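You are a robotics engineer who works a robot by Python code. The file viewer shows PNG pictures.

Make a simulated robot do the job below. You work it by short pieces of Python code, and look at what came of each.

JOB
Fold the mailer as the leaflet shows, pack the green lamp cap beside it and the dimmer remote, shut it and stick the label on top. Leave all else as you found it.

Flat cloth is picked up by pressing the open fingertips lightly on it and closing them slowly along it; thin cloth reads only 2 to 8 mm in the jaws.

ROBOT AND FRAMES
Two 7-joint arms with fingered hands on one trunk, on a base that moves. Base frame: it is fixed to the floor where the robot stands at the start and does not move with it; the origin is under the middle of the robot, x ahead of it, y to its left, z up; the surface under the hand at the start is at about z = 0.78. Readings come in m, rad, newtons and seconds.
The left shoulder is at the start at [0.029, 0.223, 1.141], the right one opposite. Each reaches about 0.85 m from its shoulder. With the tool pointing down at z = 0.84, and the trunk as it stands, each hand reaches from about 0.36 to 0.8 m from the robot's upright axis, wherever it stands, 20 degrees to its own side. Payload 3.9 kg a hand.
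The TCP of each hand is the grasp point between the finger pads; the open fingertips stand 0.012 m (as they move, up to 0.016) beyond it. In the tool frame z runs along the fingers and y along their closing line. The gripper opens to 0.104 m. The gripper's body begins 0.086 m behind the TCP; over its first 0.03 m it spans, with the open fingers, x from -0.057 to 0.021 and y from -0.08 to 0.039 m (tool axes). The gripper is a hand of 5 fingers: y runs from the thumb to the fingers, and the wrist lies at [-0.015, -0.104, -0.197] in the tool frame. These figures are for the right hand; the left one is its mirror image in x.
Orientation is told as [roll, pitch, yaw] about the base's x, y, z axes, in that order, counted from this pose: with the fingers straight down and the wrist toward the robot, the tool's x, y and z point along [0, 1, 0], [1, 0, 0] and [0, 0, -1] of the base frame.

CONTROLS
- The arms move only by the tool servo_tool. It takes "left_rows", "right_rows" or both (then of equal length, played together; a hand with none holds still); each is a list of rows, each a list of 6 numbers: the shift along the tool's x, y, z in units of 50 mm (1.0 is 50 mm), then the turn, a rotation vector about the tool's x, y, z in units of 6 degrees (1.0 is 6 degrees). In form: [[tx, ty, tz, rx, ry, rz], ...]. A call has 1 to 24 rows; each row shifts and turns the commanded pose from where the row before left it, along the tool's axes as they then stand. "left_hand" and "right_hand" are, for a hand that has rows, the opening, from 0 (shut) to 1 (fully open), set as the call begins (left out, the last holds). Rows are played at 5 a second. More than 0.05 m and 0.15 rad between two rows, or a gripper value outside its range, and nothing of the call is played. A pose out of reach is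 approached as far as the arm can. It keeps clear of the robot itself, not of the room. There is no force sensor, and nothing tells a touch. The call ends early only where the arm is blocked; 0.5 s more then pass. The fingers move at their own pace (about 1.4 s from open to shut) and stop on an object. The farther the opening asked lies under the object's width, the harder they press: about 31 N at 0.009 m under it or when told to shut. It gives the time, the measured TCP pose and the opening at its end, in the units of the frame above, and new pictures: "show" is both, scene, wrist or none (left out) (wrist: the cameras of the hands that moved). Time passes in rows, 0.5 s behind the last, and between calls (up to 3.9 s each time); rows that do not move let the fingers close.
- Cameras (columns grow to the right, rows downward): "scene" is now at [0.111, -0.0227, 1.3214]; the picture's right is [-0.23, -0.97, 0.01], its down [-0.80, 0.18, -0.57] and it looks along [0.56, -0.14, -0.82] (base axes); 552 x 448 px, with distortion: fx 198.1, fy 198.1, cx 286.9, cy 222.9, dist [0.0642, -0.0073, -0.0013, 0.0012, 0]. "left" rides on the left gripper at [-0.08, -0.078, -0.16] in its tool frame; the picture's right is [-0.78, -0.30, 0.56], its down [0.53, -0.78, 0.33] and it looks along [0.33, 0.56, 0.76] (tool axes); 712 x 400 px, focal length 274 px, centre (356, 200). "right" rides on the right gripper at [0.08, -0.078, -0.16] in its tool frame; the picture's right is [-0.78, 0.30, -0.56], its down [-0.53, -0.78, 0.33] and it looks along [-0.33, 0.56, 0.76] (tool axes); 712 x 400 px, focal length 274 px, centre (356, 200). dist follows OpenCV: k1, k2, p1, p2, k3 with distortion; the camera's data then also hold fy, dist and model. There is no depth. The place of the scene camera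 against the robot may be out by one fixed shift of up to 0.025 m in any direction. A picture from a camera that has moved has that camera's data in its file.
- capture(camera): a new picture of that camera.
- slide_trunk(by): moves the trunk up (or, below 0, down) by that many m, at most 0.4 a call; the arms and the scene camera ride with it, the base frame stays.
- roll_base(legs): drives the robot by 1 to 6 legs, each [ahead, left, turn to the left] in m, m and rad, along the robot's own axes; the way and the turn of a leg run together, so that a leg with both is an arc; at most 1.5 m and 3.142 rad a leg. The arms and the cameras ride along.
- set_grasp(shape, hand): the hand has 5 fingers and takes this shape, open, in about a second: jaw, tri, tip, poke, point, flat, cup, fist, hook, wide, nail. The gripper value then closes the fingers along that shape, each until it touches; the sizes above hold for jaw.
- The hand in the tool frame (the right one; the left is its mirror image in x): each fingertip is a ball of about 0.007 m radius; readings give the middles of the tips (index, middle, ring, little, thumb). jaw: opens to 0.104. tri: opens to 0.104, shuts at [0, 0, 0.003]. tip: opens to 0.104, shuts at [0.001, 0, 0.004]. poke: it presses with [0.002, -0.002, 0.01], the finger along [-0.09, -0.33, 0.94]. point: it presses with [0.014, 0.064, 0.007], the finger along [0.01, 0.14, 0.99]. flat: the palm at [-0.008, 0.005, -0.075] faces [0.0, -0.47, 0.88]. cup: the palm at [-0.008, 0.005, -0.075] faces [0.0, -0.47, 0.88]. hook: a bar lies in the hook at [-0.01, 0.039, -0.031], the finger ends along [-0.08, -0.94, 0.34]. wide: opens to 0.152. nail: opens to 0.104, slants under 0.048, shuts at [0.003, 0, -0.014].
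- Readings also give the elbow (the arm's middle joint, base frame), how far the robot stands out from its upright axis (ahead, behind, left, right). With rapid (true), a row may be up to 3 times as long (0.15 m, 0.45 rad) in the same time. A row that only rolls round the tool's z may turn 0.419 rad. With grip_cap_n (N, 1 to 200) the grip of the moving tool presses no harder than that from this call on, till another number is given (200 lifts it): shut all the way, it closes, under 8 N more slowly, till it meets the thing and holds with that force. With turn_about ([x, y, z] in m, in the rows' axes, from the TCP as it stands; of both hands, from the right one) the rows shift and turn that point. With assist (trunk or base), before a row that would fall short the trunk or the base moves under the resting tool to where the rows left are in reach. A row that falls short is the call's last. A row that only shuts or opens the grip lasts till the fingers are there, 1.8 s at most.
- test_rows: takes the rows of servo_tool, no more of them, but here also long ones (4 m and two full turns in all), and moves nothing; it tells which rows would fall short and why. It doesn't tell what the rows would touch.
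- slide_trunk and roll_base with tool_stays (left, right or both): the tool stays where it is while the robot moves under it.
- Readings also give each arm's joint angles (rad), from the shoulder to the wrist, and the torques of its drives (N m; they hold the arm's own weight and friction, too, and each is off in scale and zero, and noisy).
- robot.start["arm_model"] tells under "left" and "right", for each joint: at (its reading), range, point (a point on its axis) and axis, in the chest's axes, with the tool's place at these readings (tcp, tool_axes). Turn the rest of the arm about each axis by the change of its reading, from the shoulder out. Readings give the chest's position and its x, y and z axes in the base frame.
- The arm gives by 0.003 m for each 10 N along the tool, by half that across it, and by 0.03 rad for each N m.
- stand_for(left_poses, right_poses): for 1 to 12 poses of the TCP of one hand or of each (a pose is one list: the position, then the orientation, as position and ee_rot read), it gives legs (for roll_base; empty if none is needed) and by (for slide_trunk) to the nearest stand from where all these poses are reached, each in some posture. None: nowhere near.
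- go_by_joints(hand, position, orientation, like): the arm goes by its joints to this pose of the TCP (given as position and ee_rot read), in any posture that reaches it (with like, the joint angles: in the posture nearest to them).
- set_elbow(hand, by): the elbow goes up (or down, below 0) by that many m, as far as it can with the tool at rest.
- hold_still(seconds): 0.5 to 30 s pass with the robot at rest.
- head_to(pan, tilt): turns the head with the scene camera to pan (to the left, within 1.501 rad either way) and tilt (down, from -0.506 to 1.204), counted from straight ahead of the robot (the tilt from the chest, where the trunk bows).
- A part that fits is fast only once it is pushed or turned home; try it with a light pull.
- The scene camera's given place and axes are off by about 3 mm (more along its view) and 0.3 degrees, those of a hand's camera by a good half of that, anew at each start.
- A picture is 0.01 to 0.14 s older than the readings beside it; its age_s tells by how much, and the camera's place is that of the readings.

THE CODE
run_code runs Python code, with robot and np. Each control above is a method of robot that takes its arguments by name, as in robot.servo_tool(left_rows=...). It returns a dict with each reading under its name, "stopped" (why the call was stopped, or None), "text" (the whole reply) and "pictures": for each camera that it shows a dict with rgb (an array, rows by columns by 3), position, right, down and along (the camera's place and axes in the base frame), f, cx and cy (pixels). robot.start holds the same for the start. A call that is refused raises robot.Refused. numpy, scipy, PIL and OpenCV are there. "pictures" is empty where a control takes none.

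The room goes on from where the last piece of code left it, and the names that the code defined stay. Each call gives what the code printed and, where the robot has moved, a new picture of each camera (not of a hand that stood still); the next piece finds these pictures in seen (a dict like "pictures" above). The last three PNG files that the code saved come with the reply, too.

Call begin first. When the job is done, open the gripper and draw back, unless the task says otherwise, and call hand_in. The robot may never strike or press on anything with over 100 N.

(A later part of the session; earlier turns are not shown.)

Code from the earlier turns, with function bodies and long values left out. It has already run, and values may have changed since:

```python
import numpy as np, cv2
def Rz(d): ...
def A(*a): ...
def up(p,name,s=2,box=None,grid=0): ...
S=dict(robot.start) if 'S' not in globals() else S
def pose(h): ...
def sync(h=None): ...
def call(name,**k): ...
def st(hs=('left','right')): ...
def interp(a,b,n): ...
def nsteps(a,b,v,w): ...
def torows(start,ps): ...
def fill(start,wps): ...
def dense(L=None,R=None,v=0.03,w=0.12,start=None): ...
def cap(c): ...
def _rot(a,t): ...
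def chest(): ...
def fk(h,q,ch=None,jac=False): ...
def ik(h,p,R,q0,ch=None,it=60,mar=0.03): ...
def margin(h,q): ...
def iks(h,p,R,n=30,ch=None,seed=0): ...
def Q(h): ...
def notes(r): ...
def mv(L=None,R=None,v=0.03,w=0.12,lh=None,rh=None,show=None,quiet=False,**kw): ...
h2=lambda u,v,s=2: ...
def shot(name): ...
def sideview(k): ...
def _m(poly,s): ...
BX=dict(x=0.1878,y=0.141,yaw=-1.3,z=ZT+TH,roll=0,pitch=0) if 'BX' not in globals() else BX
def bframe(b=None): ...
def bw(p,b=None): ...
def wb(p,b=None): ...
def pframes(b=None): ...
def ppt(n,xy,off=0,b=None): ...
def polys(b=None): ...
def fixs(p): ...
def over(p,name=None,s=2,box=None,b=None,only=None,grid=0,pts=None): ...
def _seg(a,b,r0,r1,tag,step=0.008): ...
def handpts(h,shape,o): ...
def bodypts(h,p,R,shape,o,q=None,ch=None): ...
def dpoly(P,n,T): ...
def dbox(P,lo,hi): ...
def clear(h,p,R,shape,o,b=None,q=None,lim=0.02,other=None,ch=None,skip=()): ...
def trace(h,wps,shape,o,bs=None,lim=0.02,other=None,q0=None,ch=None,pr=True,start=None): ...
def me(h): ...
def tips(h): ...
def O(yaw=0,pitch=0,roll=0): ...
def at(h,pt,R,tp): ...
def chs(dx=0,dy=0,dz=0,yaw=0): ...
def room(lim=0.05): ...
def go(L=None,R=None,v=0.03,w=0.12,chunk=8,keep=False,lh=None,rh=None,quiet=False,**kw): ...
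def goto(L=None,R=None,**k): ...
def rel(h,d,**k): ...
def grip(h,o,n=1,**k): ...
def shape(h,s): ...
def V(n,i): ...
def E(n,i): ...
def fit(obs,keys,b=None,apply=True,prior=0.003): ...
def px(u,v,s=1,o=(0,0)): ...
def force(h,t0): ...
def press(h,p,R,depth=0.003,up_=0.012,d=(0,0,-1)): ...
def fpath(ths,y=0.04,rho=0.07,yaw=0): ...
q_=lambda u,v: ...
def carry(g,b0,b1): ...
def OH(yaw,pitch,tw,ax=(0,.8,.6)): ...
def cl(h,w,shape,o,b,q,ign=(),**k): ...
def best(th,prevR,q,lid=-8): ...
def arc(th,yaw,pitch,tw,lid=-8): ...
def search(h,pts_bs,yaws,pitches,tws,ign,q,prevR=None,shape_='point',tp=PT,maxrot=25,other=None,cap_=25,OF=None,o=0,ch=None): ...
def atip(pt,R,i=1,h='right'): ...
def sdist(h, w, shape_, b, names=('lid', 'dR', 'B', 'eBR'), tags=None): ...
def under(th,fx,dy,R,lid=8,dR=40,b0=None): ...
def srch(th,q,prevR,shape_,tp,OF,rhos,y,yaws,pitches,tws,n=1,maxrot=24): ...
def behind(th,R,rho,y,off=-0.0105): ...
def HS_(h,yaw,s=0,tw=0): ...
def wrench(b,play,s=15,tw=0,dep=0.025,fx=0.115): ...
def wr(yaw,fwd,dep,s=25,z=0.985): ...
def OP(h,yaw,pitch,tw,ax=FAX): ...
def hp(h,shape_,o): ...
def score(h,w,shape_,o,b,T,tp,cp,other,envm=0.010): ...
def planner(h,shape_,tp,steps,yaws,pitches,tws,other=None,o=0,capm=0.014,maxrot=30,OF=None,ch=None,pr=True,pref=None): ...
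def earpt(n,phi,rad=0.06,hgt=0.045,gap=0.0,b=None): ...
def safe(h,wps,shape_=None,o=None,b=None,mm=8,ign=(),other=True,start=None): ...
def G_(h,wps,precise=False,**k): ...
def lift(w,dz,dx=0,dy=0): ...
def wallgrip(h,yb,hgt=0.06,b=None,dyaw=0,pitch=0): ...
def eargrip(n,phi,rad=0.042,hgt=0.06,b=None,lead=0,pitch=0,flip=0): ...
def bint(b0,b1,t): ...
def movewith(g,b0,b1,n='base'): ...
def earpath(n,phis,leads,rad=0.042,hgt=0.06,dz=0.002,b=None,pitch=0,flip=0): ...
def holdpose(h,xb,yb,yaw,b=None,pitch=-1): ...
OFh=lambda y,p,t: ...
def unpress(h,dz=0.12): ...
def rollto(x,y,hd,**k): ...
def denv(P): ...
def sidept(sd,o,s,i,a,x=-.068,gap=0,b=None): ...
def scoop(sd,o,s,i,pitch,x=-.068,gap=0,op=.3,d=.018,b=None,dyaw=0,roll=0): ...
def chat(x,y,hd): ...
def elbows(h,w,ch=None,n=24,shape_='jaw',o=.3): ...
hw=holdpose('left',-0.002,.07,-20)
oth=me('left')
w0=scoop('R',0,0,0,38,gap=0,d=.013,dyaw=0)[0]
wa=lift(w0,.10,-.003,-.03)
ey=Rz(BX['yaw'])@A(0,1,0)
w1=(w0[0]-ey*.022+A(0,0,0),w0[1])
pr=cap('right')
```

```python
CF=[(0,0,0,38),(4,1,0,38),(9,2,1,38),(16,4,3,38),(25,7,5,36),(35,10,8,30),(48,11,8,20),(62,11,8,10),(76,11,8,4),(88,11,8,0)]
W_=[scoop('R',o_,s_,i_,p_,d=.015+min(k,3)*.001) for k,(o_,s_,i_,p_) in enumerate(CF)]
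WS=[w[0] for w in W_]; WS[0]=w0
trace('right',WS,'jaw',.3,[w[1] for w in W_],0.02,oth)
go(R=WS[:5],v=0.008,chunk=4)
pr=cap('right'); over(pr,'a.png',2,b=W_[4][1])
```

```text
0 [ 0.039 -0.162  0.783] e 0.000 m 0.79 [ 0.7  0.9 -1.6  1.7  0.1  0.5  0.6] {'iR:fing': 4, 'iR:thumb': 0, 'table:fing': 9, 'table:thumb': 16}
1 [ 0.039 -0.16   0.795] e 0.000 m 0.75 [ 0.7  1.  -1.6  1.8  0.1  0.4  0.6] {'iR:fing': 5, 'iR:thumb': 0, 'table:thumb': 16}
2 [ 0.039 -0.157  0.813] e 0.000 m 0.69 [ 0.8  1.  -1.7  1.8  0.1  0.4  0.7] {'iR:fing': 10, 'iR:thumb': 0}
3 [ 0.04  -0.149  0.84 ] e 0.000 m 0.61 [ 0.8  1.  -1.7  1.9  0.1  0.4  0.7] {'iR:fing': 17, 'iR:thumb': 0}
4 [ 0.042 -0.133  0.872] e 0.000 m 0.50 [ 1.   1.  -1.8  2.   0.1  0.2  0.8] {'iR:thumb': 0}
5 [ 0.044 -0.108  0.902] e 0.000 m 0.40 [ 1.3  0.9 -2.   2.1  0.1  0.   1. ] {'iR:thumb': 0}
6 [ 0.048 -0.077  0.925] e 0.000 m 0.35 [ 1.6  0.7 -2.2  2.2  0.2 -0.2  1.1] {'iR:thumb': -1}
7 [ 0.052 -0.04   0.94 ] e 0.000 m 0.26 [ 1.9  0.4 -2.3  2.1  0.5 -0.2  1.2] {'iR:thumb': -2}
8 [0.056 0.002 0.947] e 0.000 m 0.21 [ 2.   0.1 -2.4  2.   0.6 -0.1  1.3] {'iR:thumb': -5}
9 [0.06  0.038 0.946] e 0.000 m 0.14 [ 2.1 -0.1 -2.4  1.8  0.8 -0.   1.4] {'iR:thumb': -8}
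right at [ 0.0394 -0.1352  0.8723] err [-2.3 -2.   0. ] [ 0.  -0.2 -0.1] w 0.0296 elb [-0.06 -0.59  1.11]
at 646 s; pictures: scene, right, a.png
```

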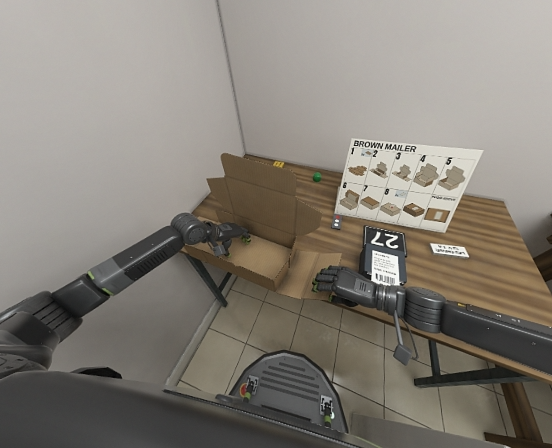

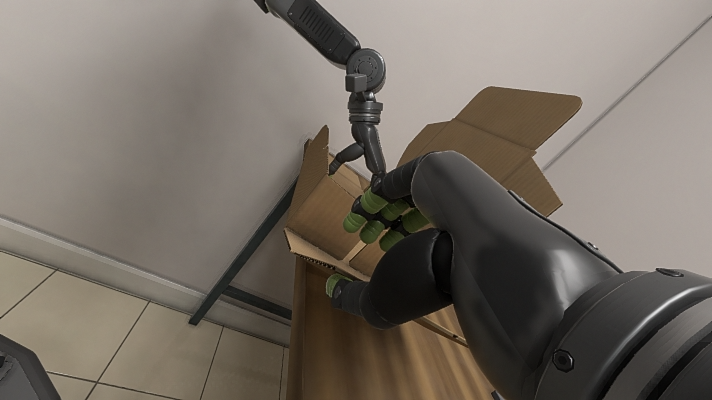

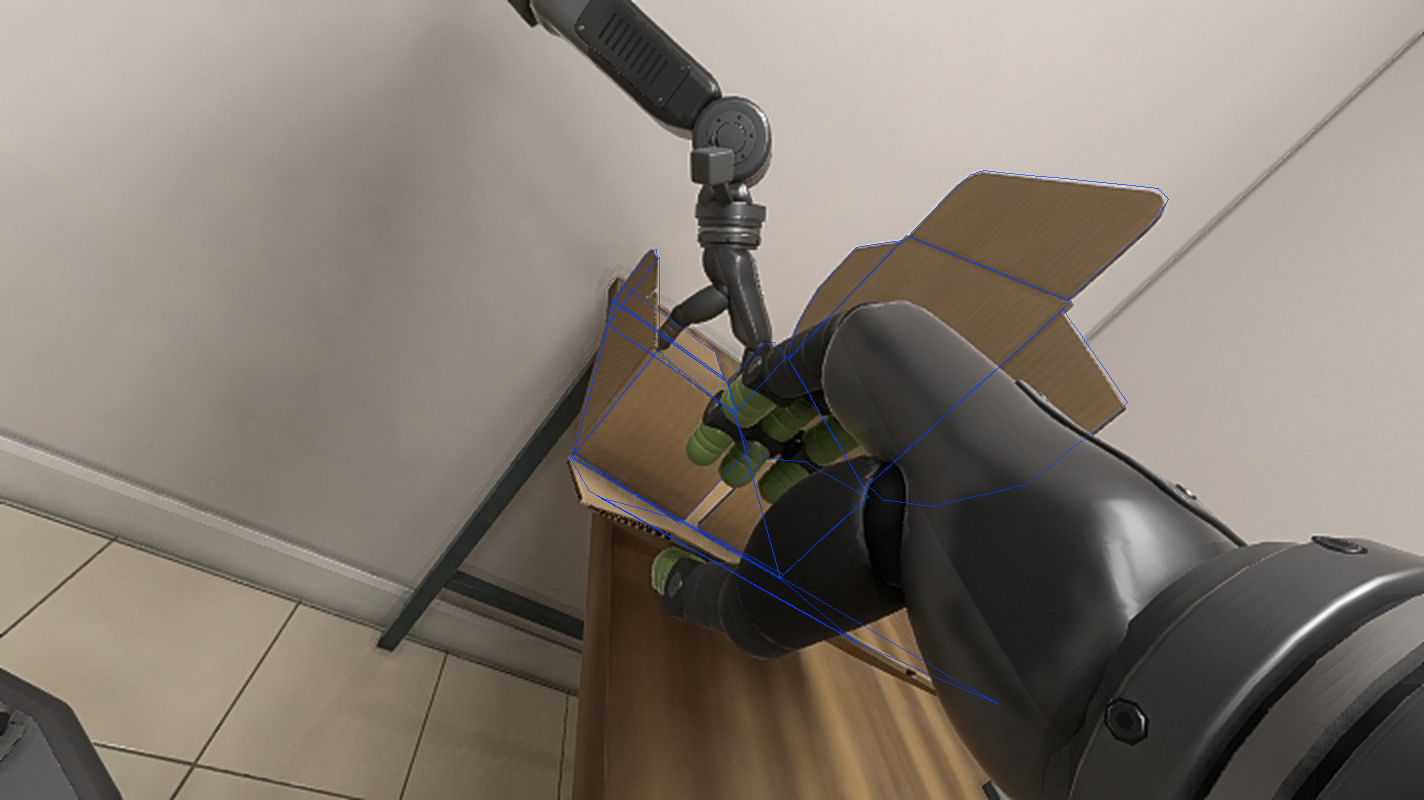

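```python
up(pr,'a.png',7,(270,210,410,330),grid=10); ps=cap('scene'); over(ps,'b.png',6,(240,210,400,330),b=W_[4][1])
print(tips('right'))
```

```text
[[ 0.0355 -0.1145  0.8833]
 [ 0.0526 -0.1156  0.8834]
 [ 0.0681 -0.1183  0.8855]
 [ 0.0834 -0.1266  0.8974]
 [ 0.037  -0.1514  0.8568]]
at 646 s; pictures: a.png, b.png
```

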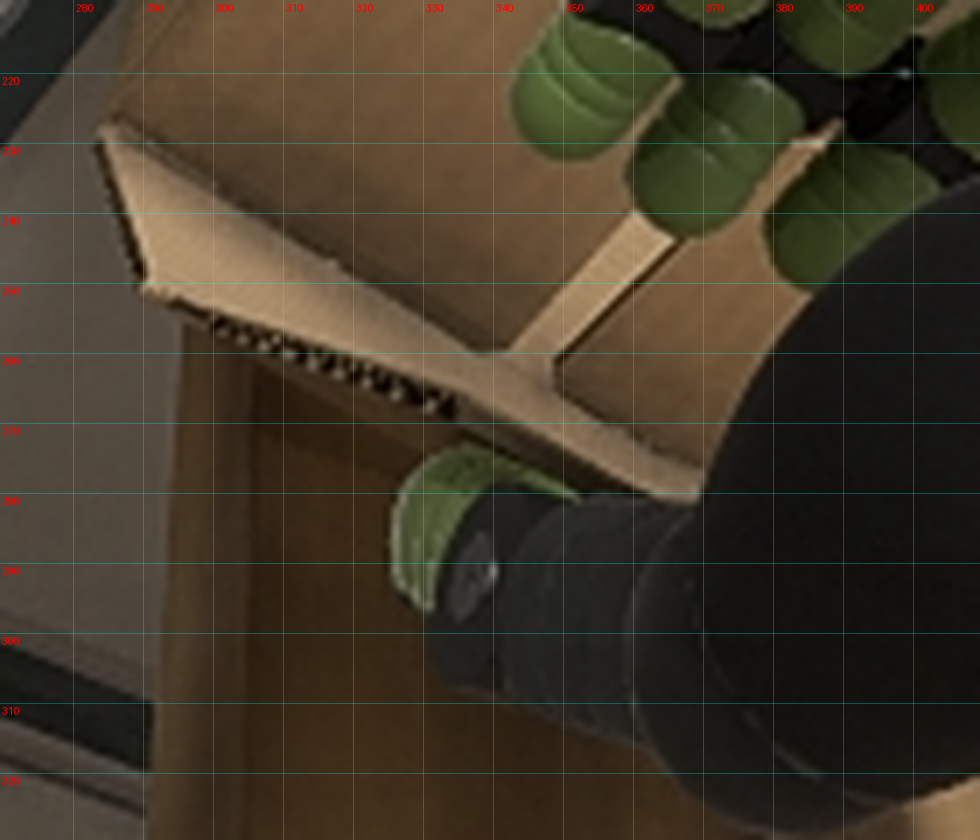

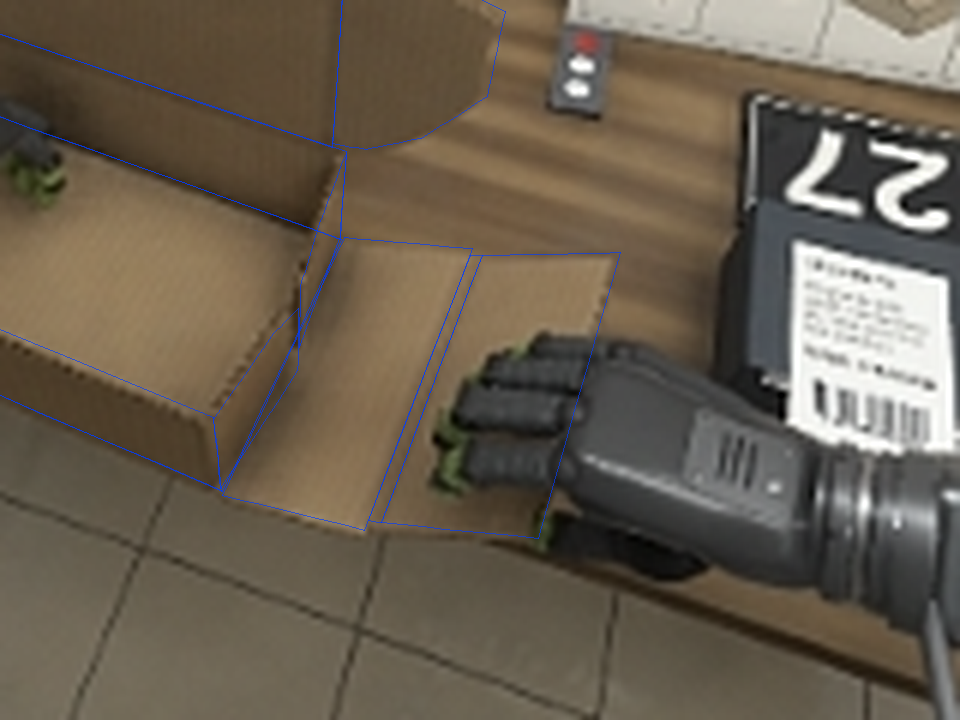

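```python
CF=[(33,13,11,30,-.066,.021),(46,14,11,22,-.062,.024),(60,14,11,14,-.058,.027),(73,14,11,8,-.054,.028),(85,14,11,4,-.05,.028)]
def scoop2(sd,o,s,i,pitch,x,d,op=.3,dyaw=0,b=None):
    pt,b,_=sidept(sd,o,s,i,.087-d,x,0,b); sy=1 if sd=='L' else -1; R=O(b['yaw']-sy*(90+dyaw),pitch)
    return (pt-R@A(0,-.008-op*.052,.003),R),b
W_=[scoop2('R',*c) for c in CF]; WS=[w[0] for w in W_]
trace('right',WS,'jaw',.3,[w[1] for w in W_],0.03,oth)
go(R=WS[:3],v=0.008,chunk=4)
pr=cap('right'); over(pr,'a.png',2,b=W_[2][1]); ps=cap('scene'); over(ps,'b.png',6,(220,190,380,310),b=W_[2][1]); st('right')
```

```text
0 [ 0.047 -0.105  0.901] e 0.000 m 0.41 [ 1.3  0.9 -2.   2.1  0.1  0.   1. ] {'iR:fing': 30, 'iR:thumb': 0}
1 [ 0.054 -0.075  0.921] e 0.000 m 0.39 [ 1.6  0.7 -2.1  2.1  0.2 -0.1  1.1] {'iR:fing': 29, 'iR:thumb': 0}
2 [ 0.062 -0.041  0.934] e 0.000 m 0.31 [ 1.8  0.5 -2.3  2.1  0.4 -0.2  1.2] {'iR:fing': 26, 'iR:thumb': 0}
3 [ 0.069 -0.007  0.94 ] e 0.000 m 0.24 [ 1.9  0.2 -2.3  2.   0.5 -0.2  1.3] {'iR:fing': 23, 'iR:thumb': 0}
4 [0.076 0.025 0.941] e 0.000 m 0.18 [ 2.   0.  -2.4  1.9  0.7 -0.1  1.3] {'iR:fing': 19, 'iR:thumb': 0}
right at [ 0.0637 -0.0386  0.9363] err [2.2 1.9 2.7] [ 0.2  0.1 -0.1] w 0.0293 elb [ 0.07 -0.44  1.27] 
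right p [ 0.0637 -0.0386  0.9363] rpy [  0.1 -14.2  83.9] w 0.0293 jaw q [ 1.8   0.47 -2.24  2.07  0.44 -0.19  1.15] elb [ 0.072 -0.439  1.274]
t 651.4 base [-0.2733, -0.1125, 0.106] chest [-0.2999, -0.1172, 1.2216]
at 651 s; pictures: scene, right, a.png, b.png
```

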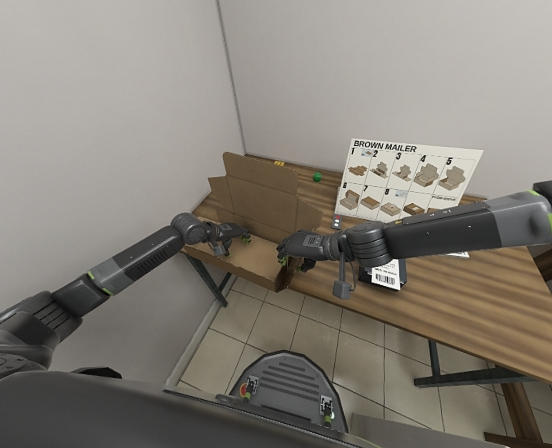

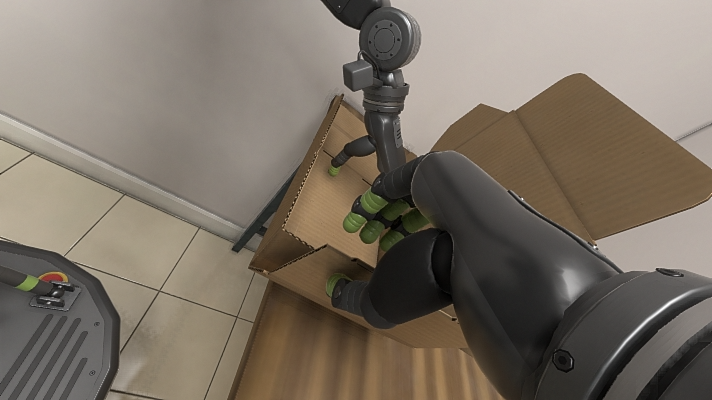

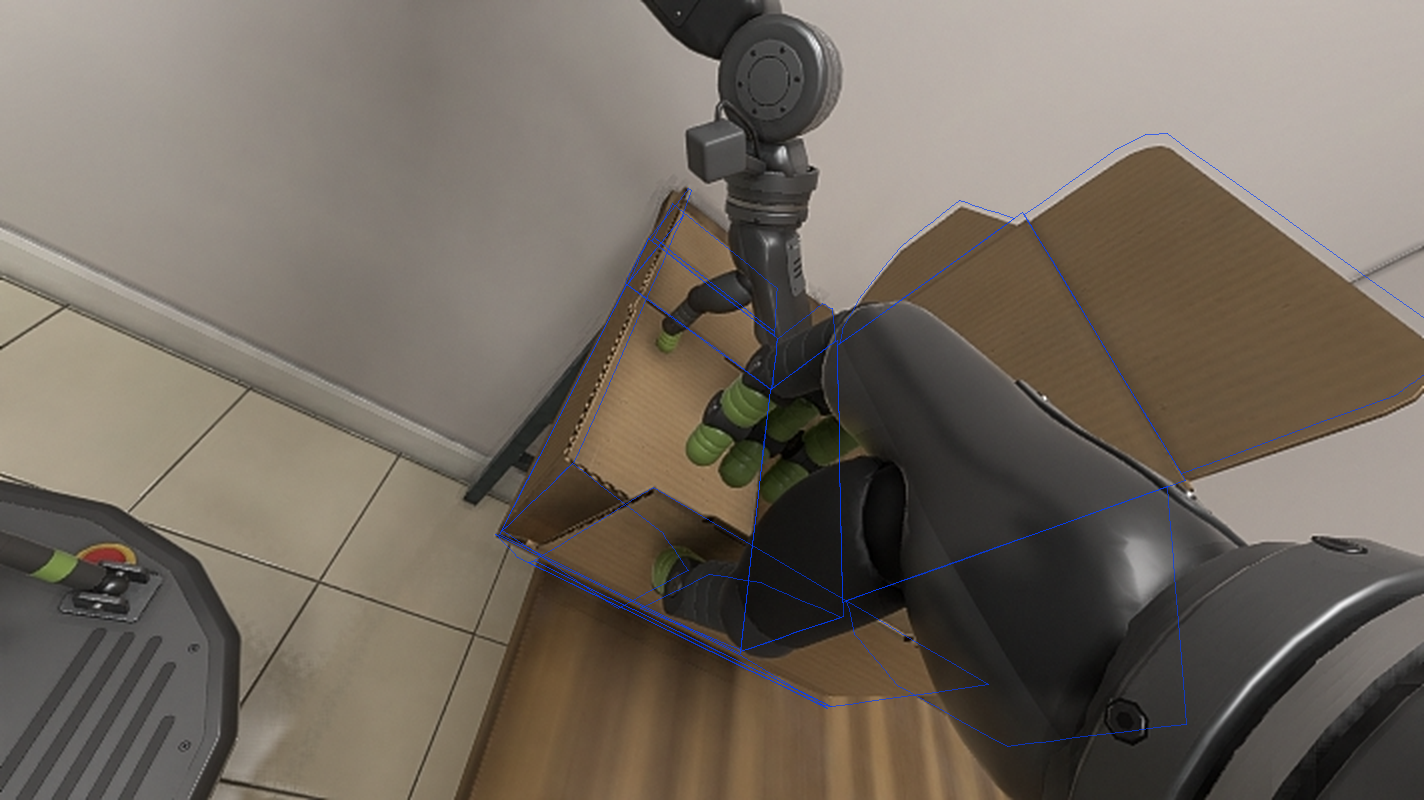

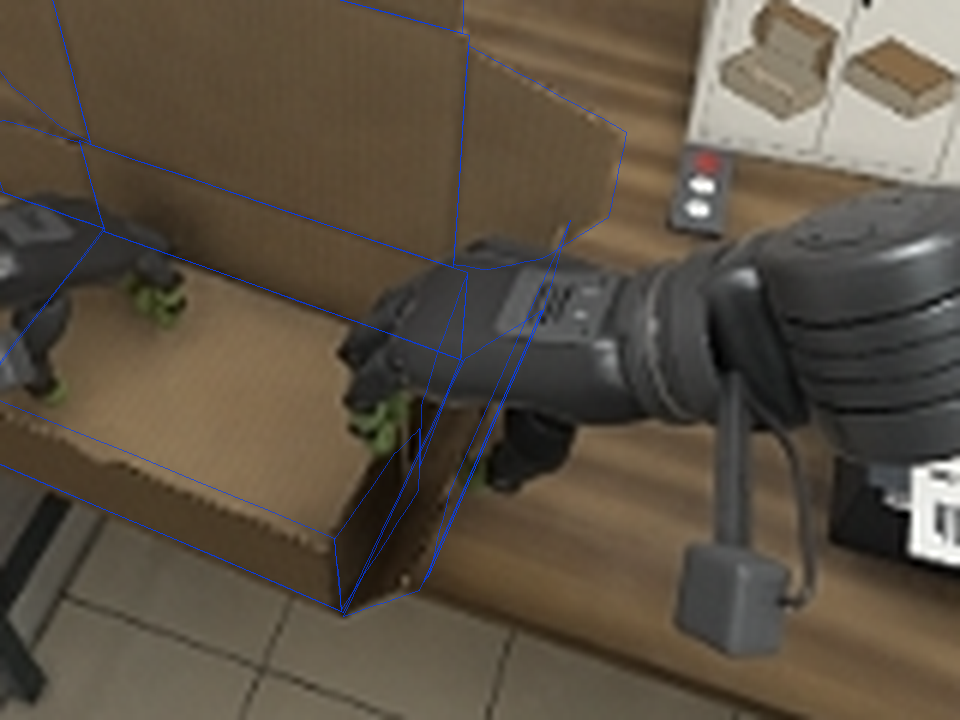

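```python
go(R=WS[3:4],v=0.008,quiet=True)
w_,b_=scoop2('R',76,14,11,8,-.052,.028,op=.5); go(R=[w_],rh=.5,v=0.004,quiet=True)
CF=[(88,14,11,6,-.05,.028),(90,25,21,4,-.048,.03),(90,38,33,2,-.046,.032),(90,55,40,0,-.044,.034)]
W_=[scoop2('R',*c,op=.5) for c in CF]; WS=[w[0] for w in W_]
trace('right',WS,'jaw',.5,[w[1] for w in W_],0.03,oth)
go(R=WS[:2],v=0.008,chunk=4)
pr=cap('right'); over(pr,'a.png',2,b=W_[1][1]); ps=cap('scene'); over(ps,'b.png',6,(200,190,360,310),b=W_[1][1]); pl=cap('left'); over(pl,'c.png',2,b=W_[1][1]); st('right')
```

```text
0 [0.078 0.043 0.942] e 0.000 m 0.23 [ 2.   0.  -2.3  1.8  0.7 -0.1  1.3] {'iR:thumb': 0}
1 [0.083 0.068 0.929] e 0.000 m 0.18 [ 2.  -0.1 -2.4  1.7  0.8 -0.   1.3] {'iR:thumb': 0, 'other:fing': 26}
2 [0.087 0.083 0.907] e 0.000 m 0.12 [ 2.  -0.2 -2.4  1.6  0.8  0.   1.3] {'iR:fing': 26, 'iR:thumb': 0, 'other:fing': 22, 'other:palm': 27}
3 [0.089 0.09  0.882] e 0.000 m 0.05 [ 1.9 -0.3 -2.5  1.5  0.8  0.   1.4] {'F:fing': 30, 'iR:fing': 27, 'iR:thumb': 0, 'other:fing': 26, 'other:palm': 23}
right at [0.0842 0.0653 0.9272] err [ 1.3 -2.2 -1.8] [-0.3  0.3  0.2] w 0.0518 elb [ 0.06 -0.26  1.34] 
right p [0.0842 0.0653 0.9272] rpy [ 0.2 -3.7 84.2] w 0.0518 jaw q [ 2.   -0.1  -2.4   1.71  0.78 -0.03  1.3 ] elb [ 0.06  -0.26   1.338]
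t 658.0 base [-0.2733, -0.1125, 0.106] chest [-0.3012, -0.1177, 1.2215]
at 658 s; pictures: scene, right, a.png, b.png, c.png
```

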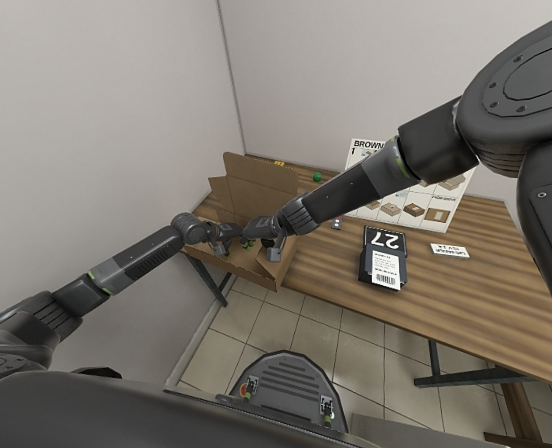

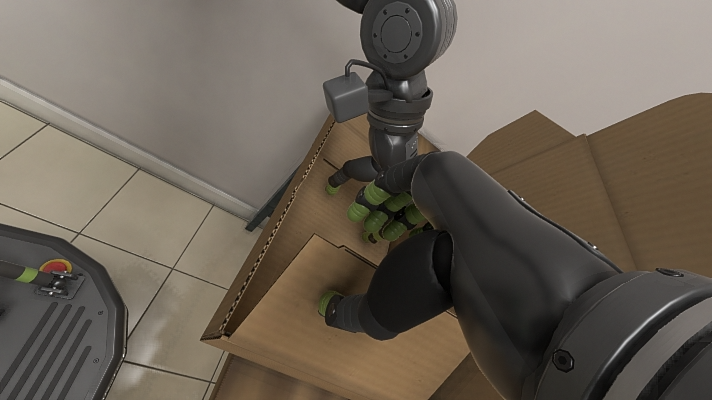

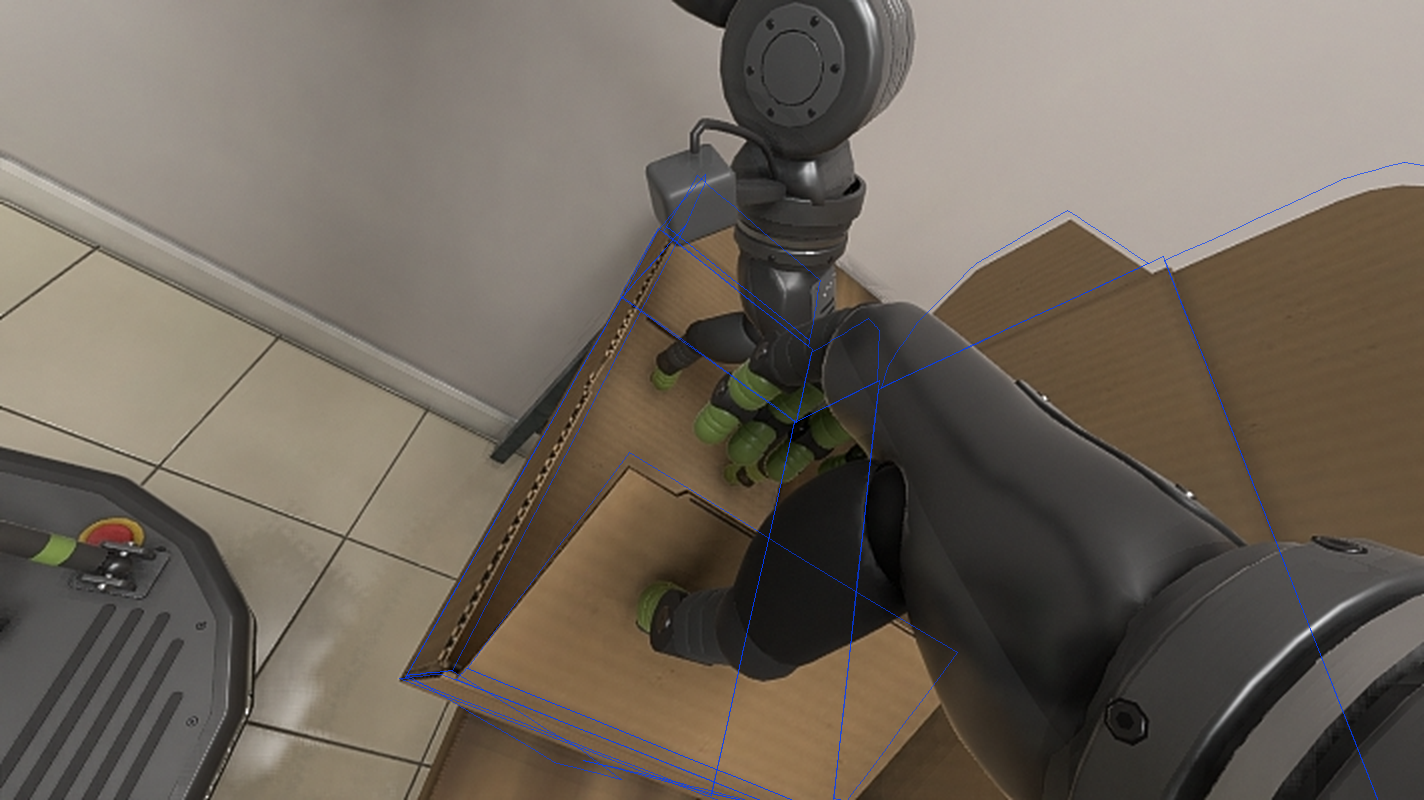

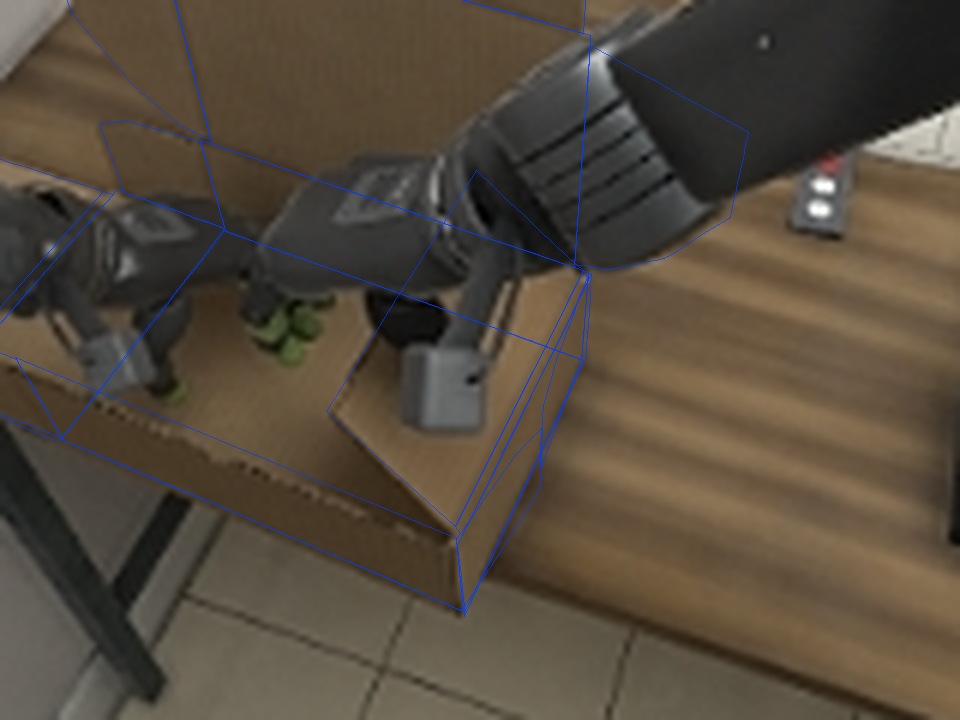

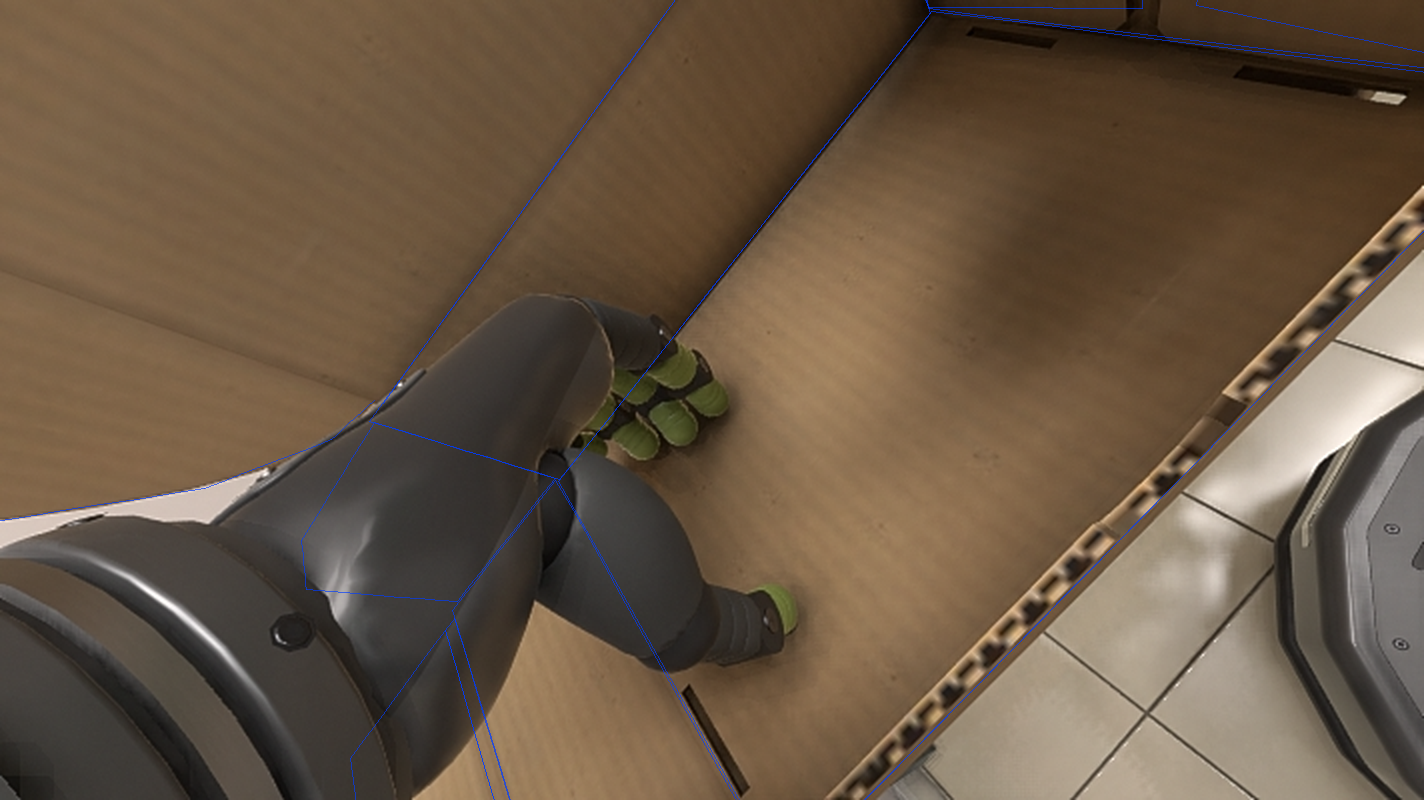

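```python
r=call('set_elbow',hand='right',by=-0.2); print(notes(r)); st('right'); print(room(0.1))
```

```text
[]
right p [0.0852 0.0647 0.9265] rpy [ 0.2 -3.7 84.2] w 0.0503 jaw q [ 1.31  0.22 -1.59  1.71  1.19 -0.83  0.18] elb [ 0.078 -0.355  1.137]
t 660.2 base [-0.2733, -0.1125, 0.106] chest [-0.3009, -0.118, 1.2219]
{'left:wallL': 64}
at 660 s; pictures: scene
```

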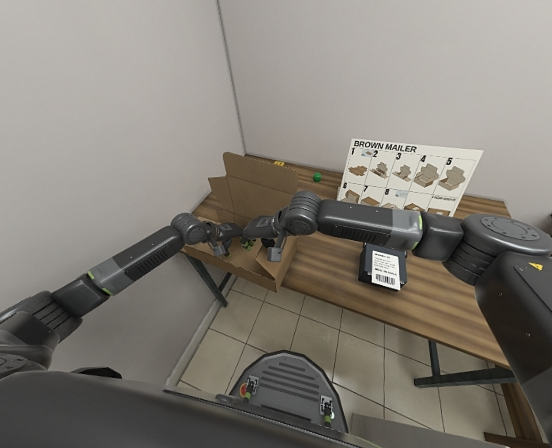

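```python
go(R=WS[2:],v=0.007,chunk=4)
pr=cap('right'); over(pr,'a.png',2,b=W_[3][1]); ps=cap('scene'); up(ps,'b.png',10,(240,240,320,300)); up(pr,'c.png',6,(170,230,330,380))
```

```text
right at [0.0881 0.0925 0.8823] err [-1.2  2.8 -0.1] [ 0.2 -0.  -0. ] w 0.05 elb [ 0.07 -0.32  1.12]
at 663 s; pictures: scene, right, a.png, b.png, c.png
```

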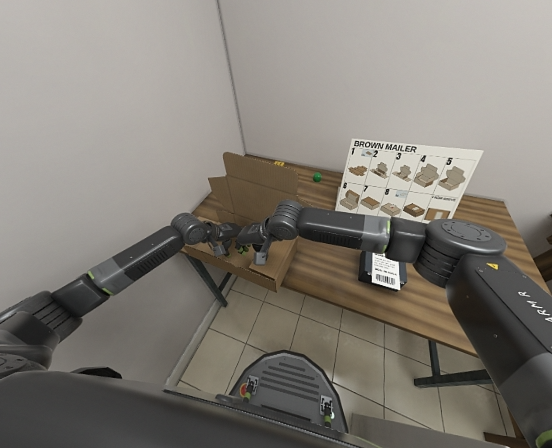

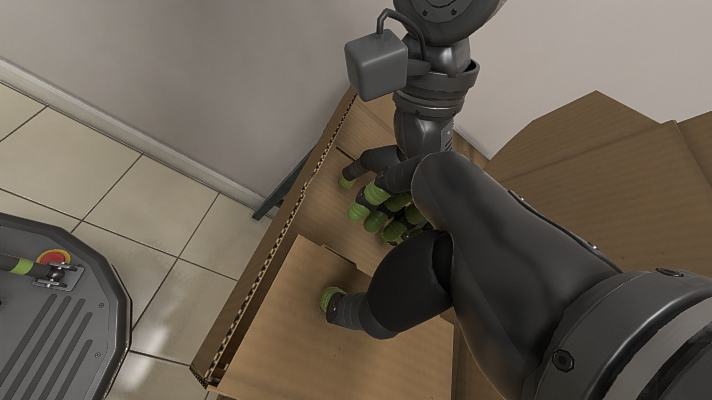

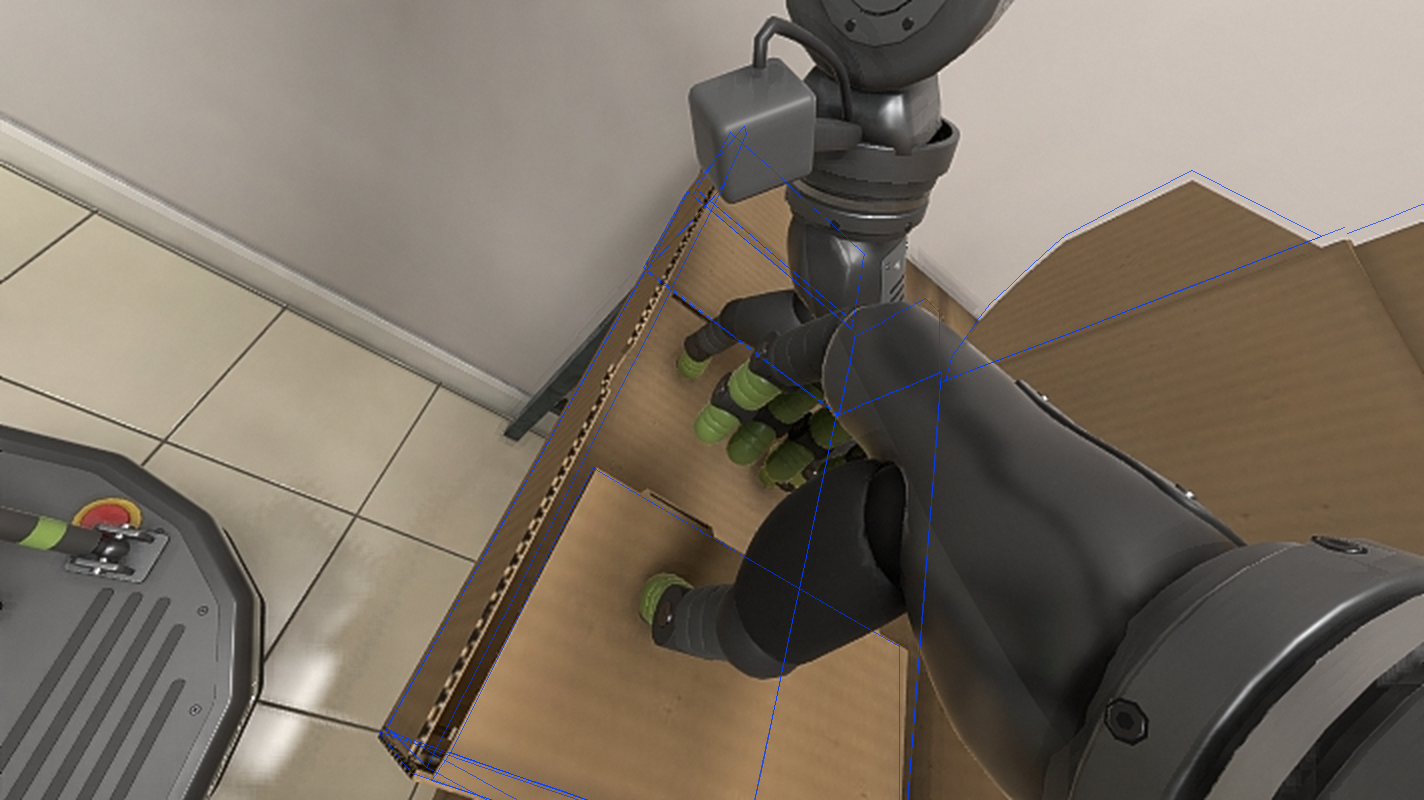

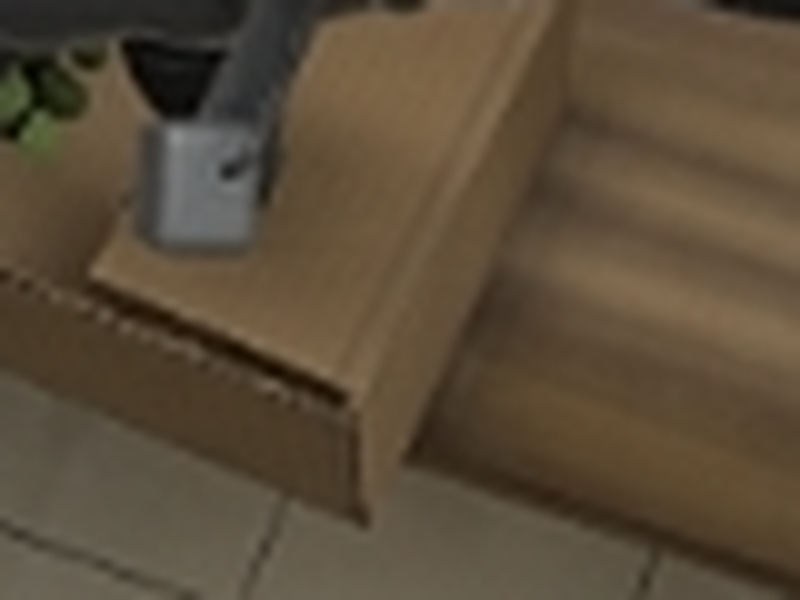

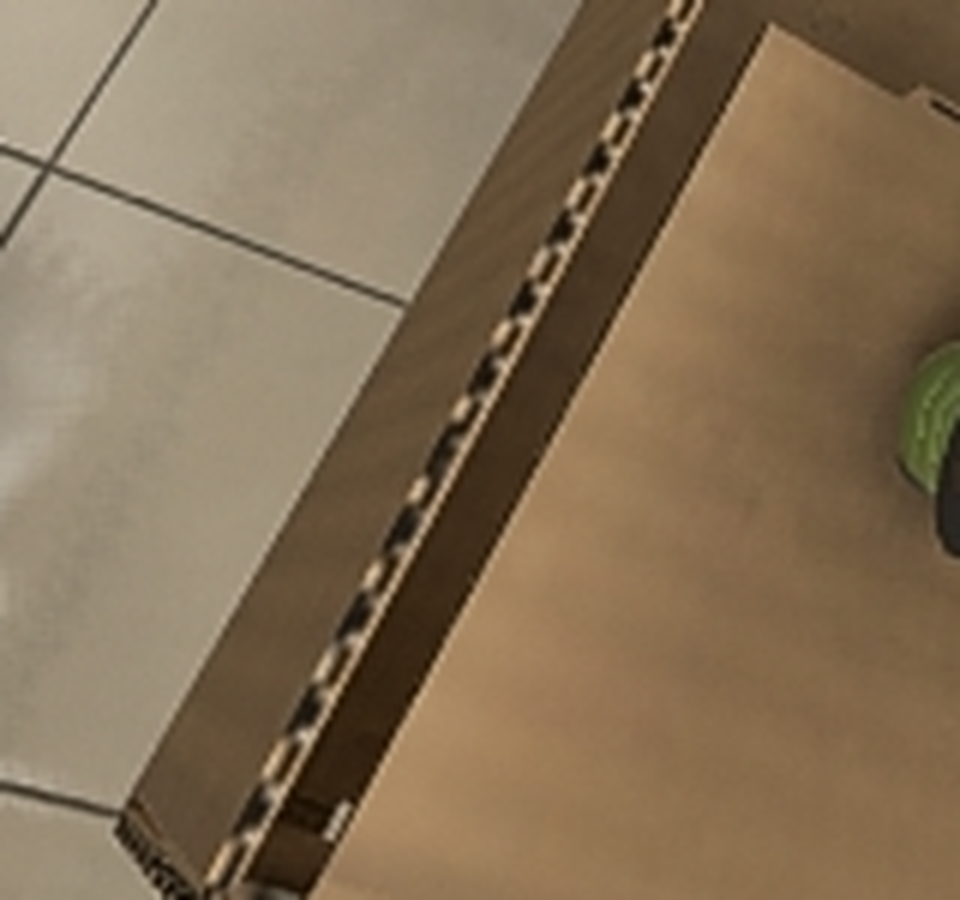

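```python
CF=[(90,63,48,0,-.044,.034),(90,71,57,0,-.044,.033)]
W_=[scoop2('R',*c,op=.5) for c in CF]; WS2=[w[0] for w in W_]
trace('right',WS2,'jaw',.5,[w[1] for w in W_],0.03,oth)
go(R=WS2,v=0.006,chunk=4)
pr=cap('right'); over(pr,'a.png',2,b=W_[1][1]); ps=cap('scene'); over(ps,'b.png',10,(240,240,320,300),b=W_[1][1]); pl=cap('left'); over(pl,'c.png',2,b=W_[1][1])
```

```text
0 [0.089 0.09  0.867] e 0.000 m 0.50 [ 1.2  0.1 -1.7  1.5  1.2 -0.8  0.1] {'F:fing': 28, 'iR:thumb': 0, 'other:palm': 27}
1 [0.089 0.085 0.85 ] e 0.000 m 0.51 [ 1.2  0.1 -1.7  1.5  1.1 -0.8  0.1] {'F:fing': 26, 'iR:thumb': 0}
right at [0.0884 0.0858 0.8511] err [-0.4  0.3  1.3] [0.  0.1 0.1] w 0.0517 elb [ 0.07 -0.32  1.1 ]
at 665 s; pictures: scene, right, a.png, b.png, c.png
```

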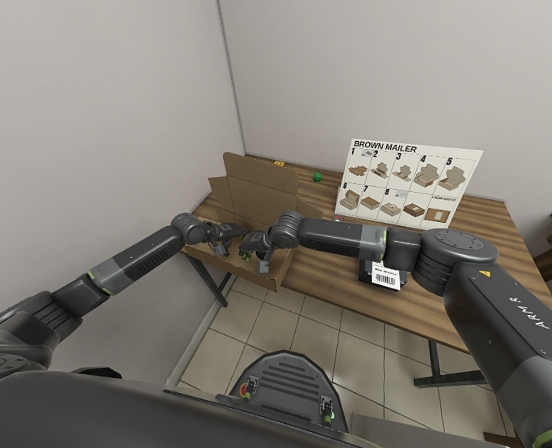

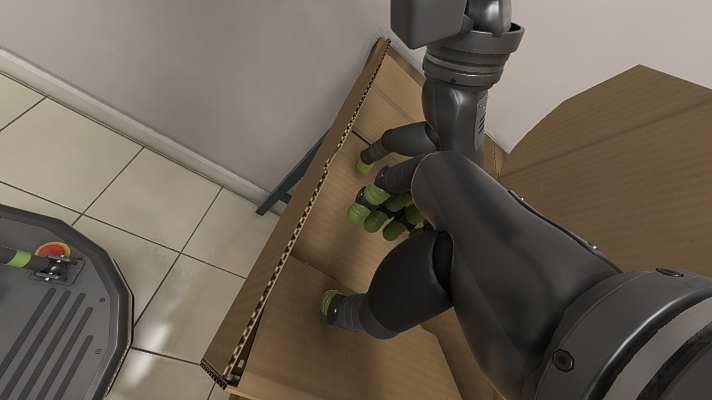

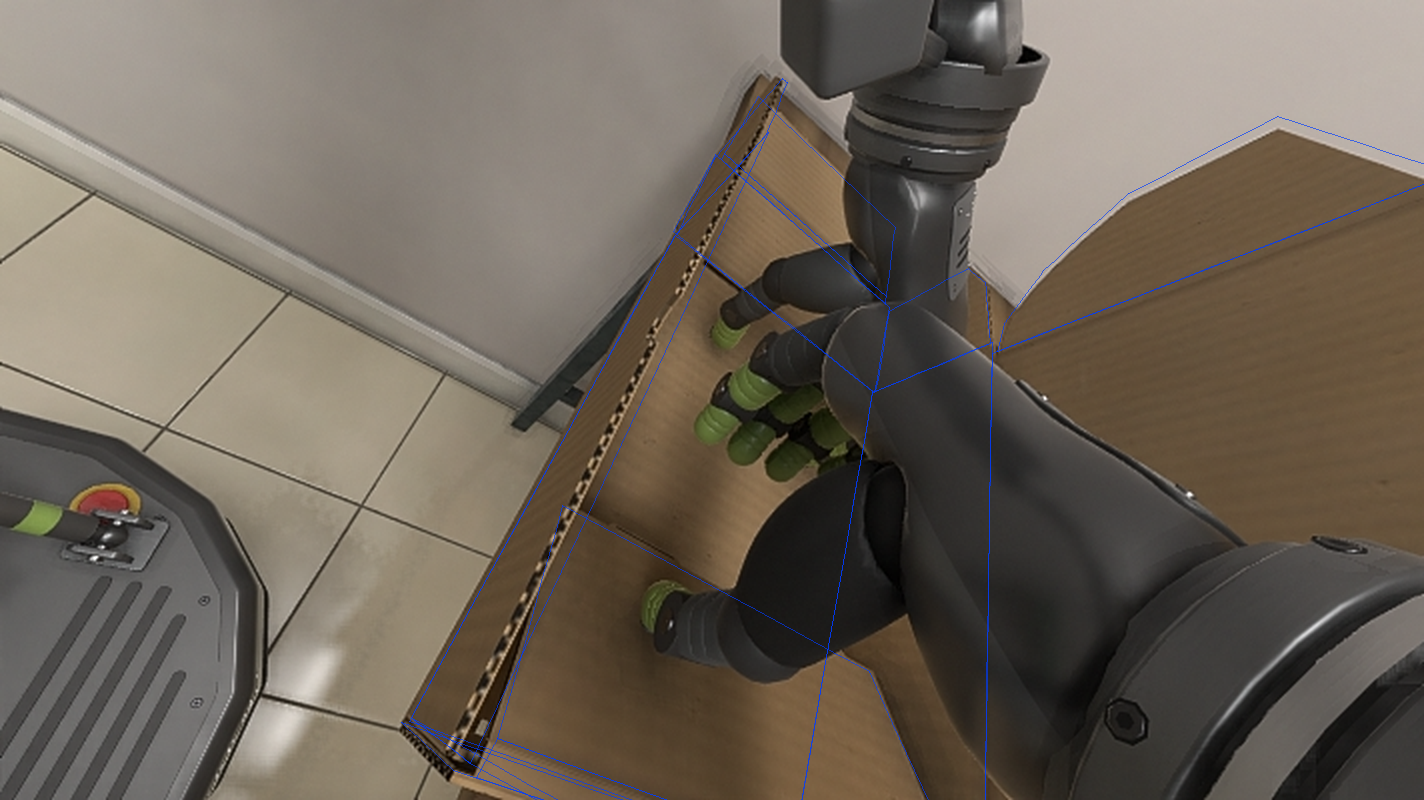

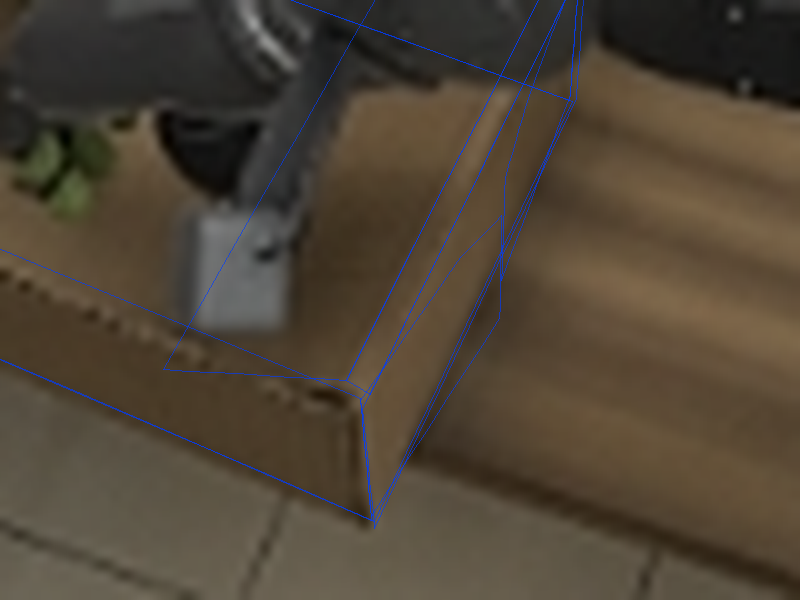

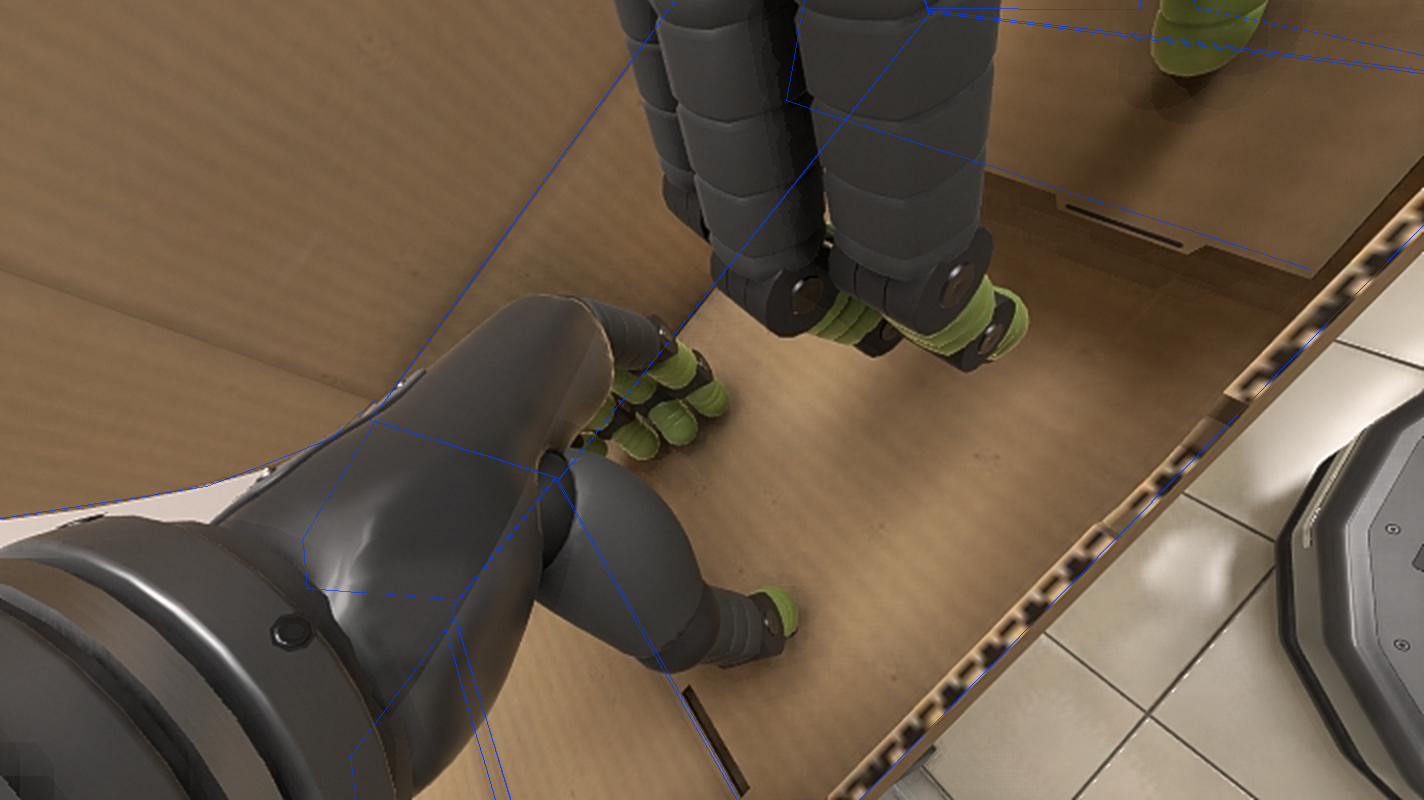

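```python
CF=[(89,62,48,0,-.044,.034),(83,52,38,0,-.044,.034),(75,45,32,0,-.044,.034),(66,38,25,0,-.044,.034),(57,33,20,0,-.044,.034),(48,27,16,0,-.044,.034)]
WS3=[scoop2('R',*c,op=.5)[0] for c in CF]
go(R=WS3,v=0.009,chunk=6)
pr=cap('right'); over(pr,'a.png',2,b=dict(BX,oR=50,sR=31,iR=17)); ps=cap('scene'); over(ps,'b.png',6,(200,190,360,310),b=dict(BX,oR=50,sR=31,iR=17))
```

```text
right at [ 0.0778 -0.0402  0.9106] err [ 2.  -1.6 -0.9] [ 0.2  0.1 -0.1] w 0.0506 elb [ 0.06 -0.45  1.14]
at 671 s; pictures: scene, right, a.png, b.png
```

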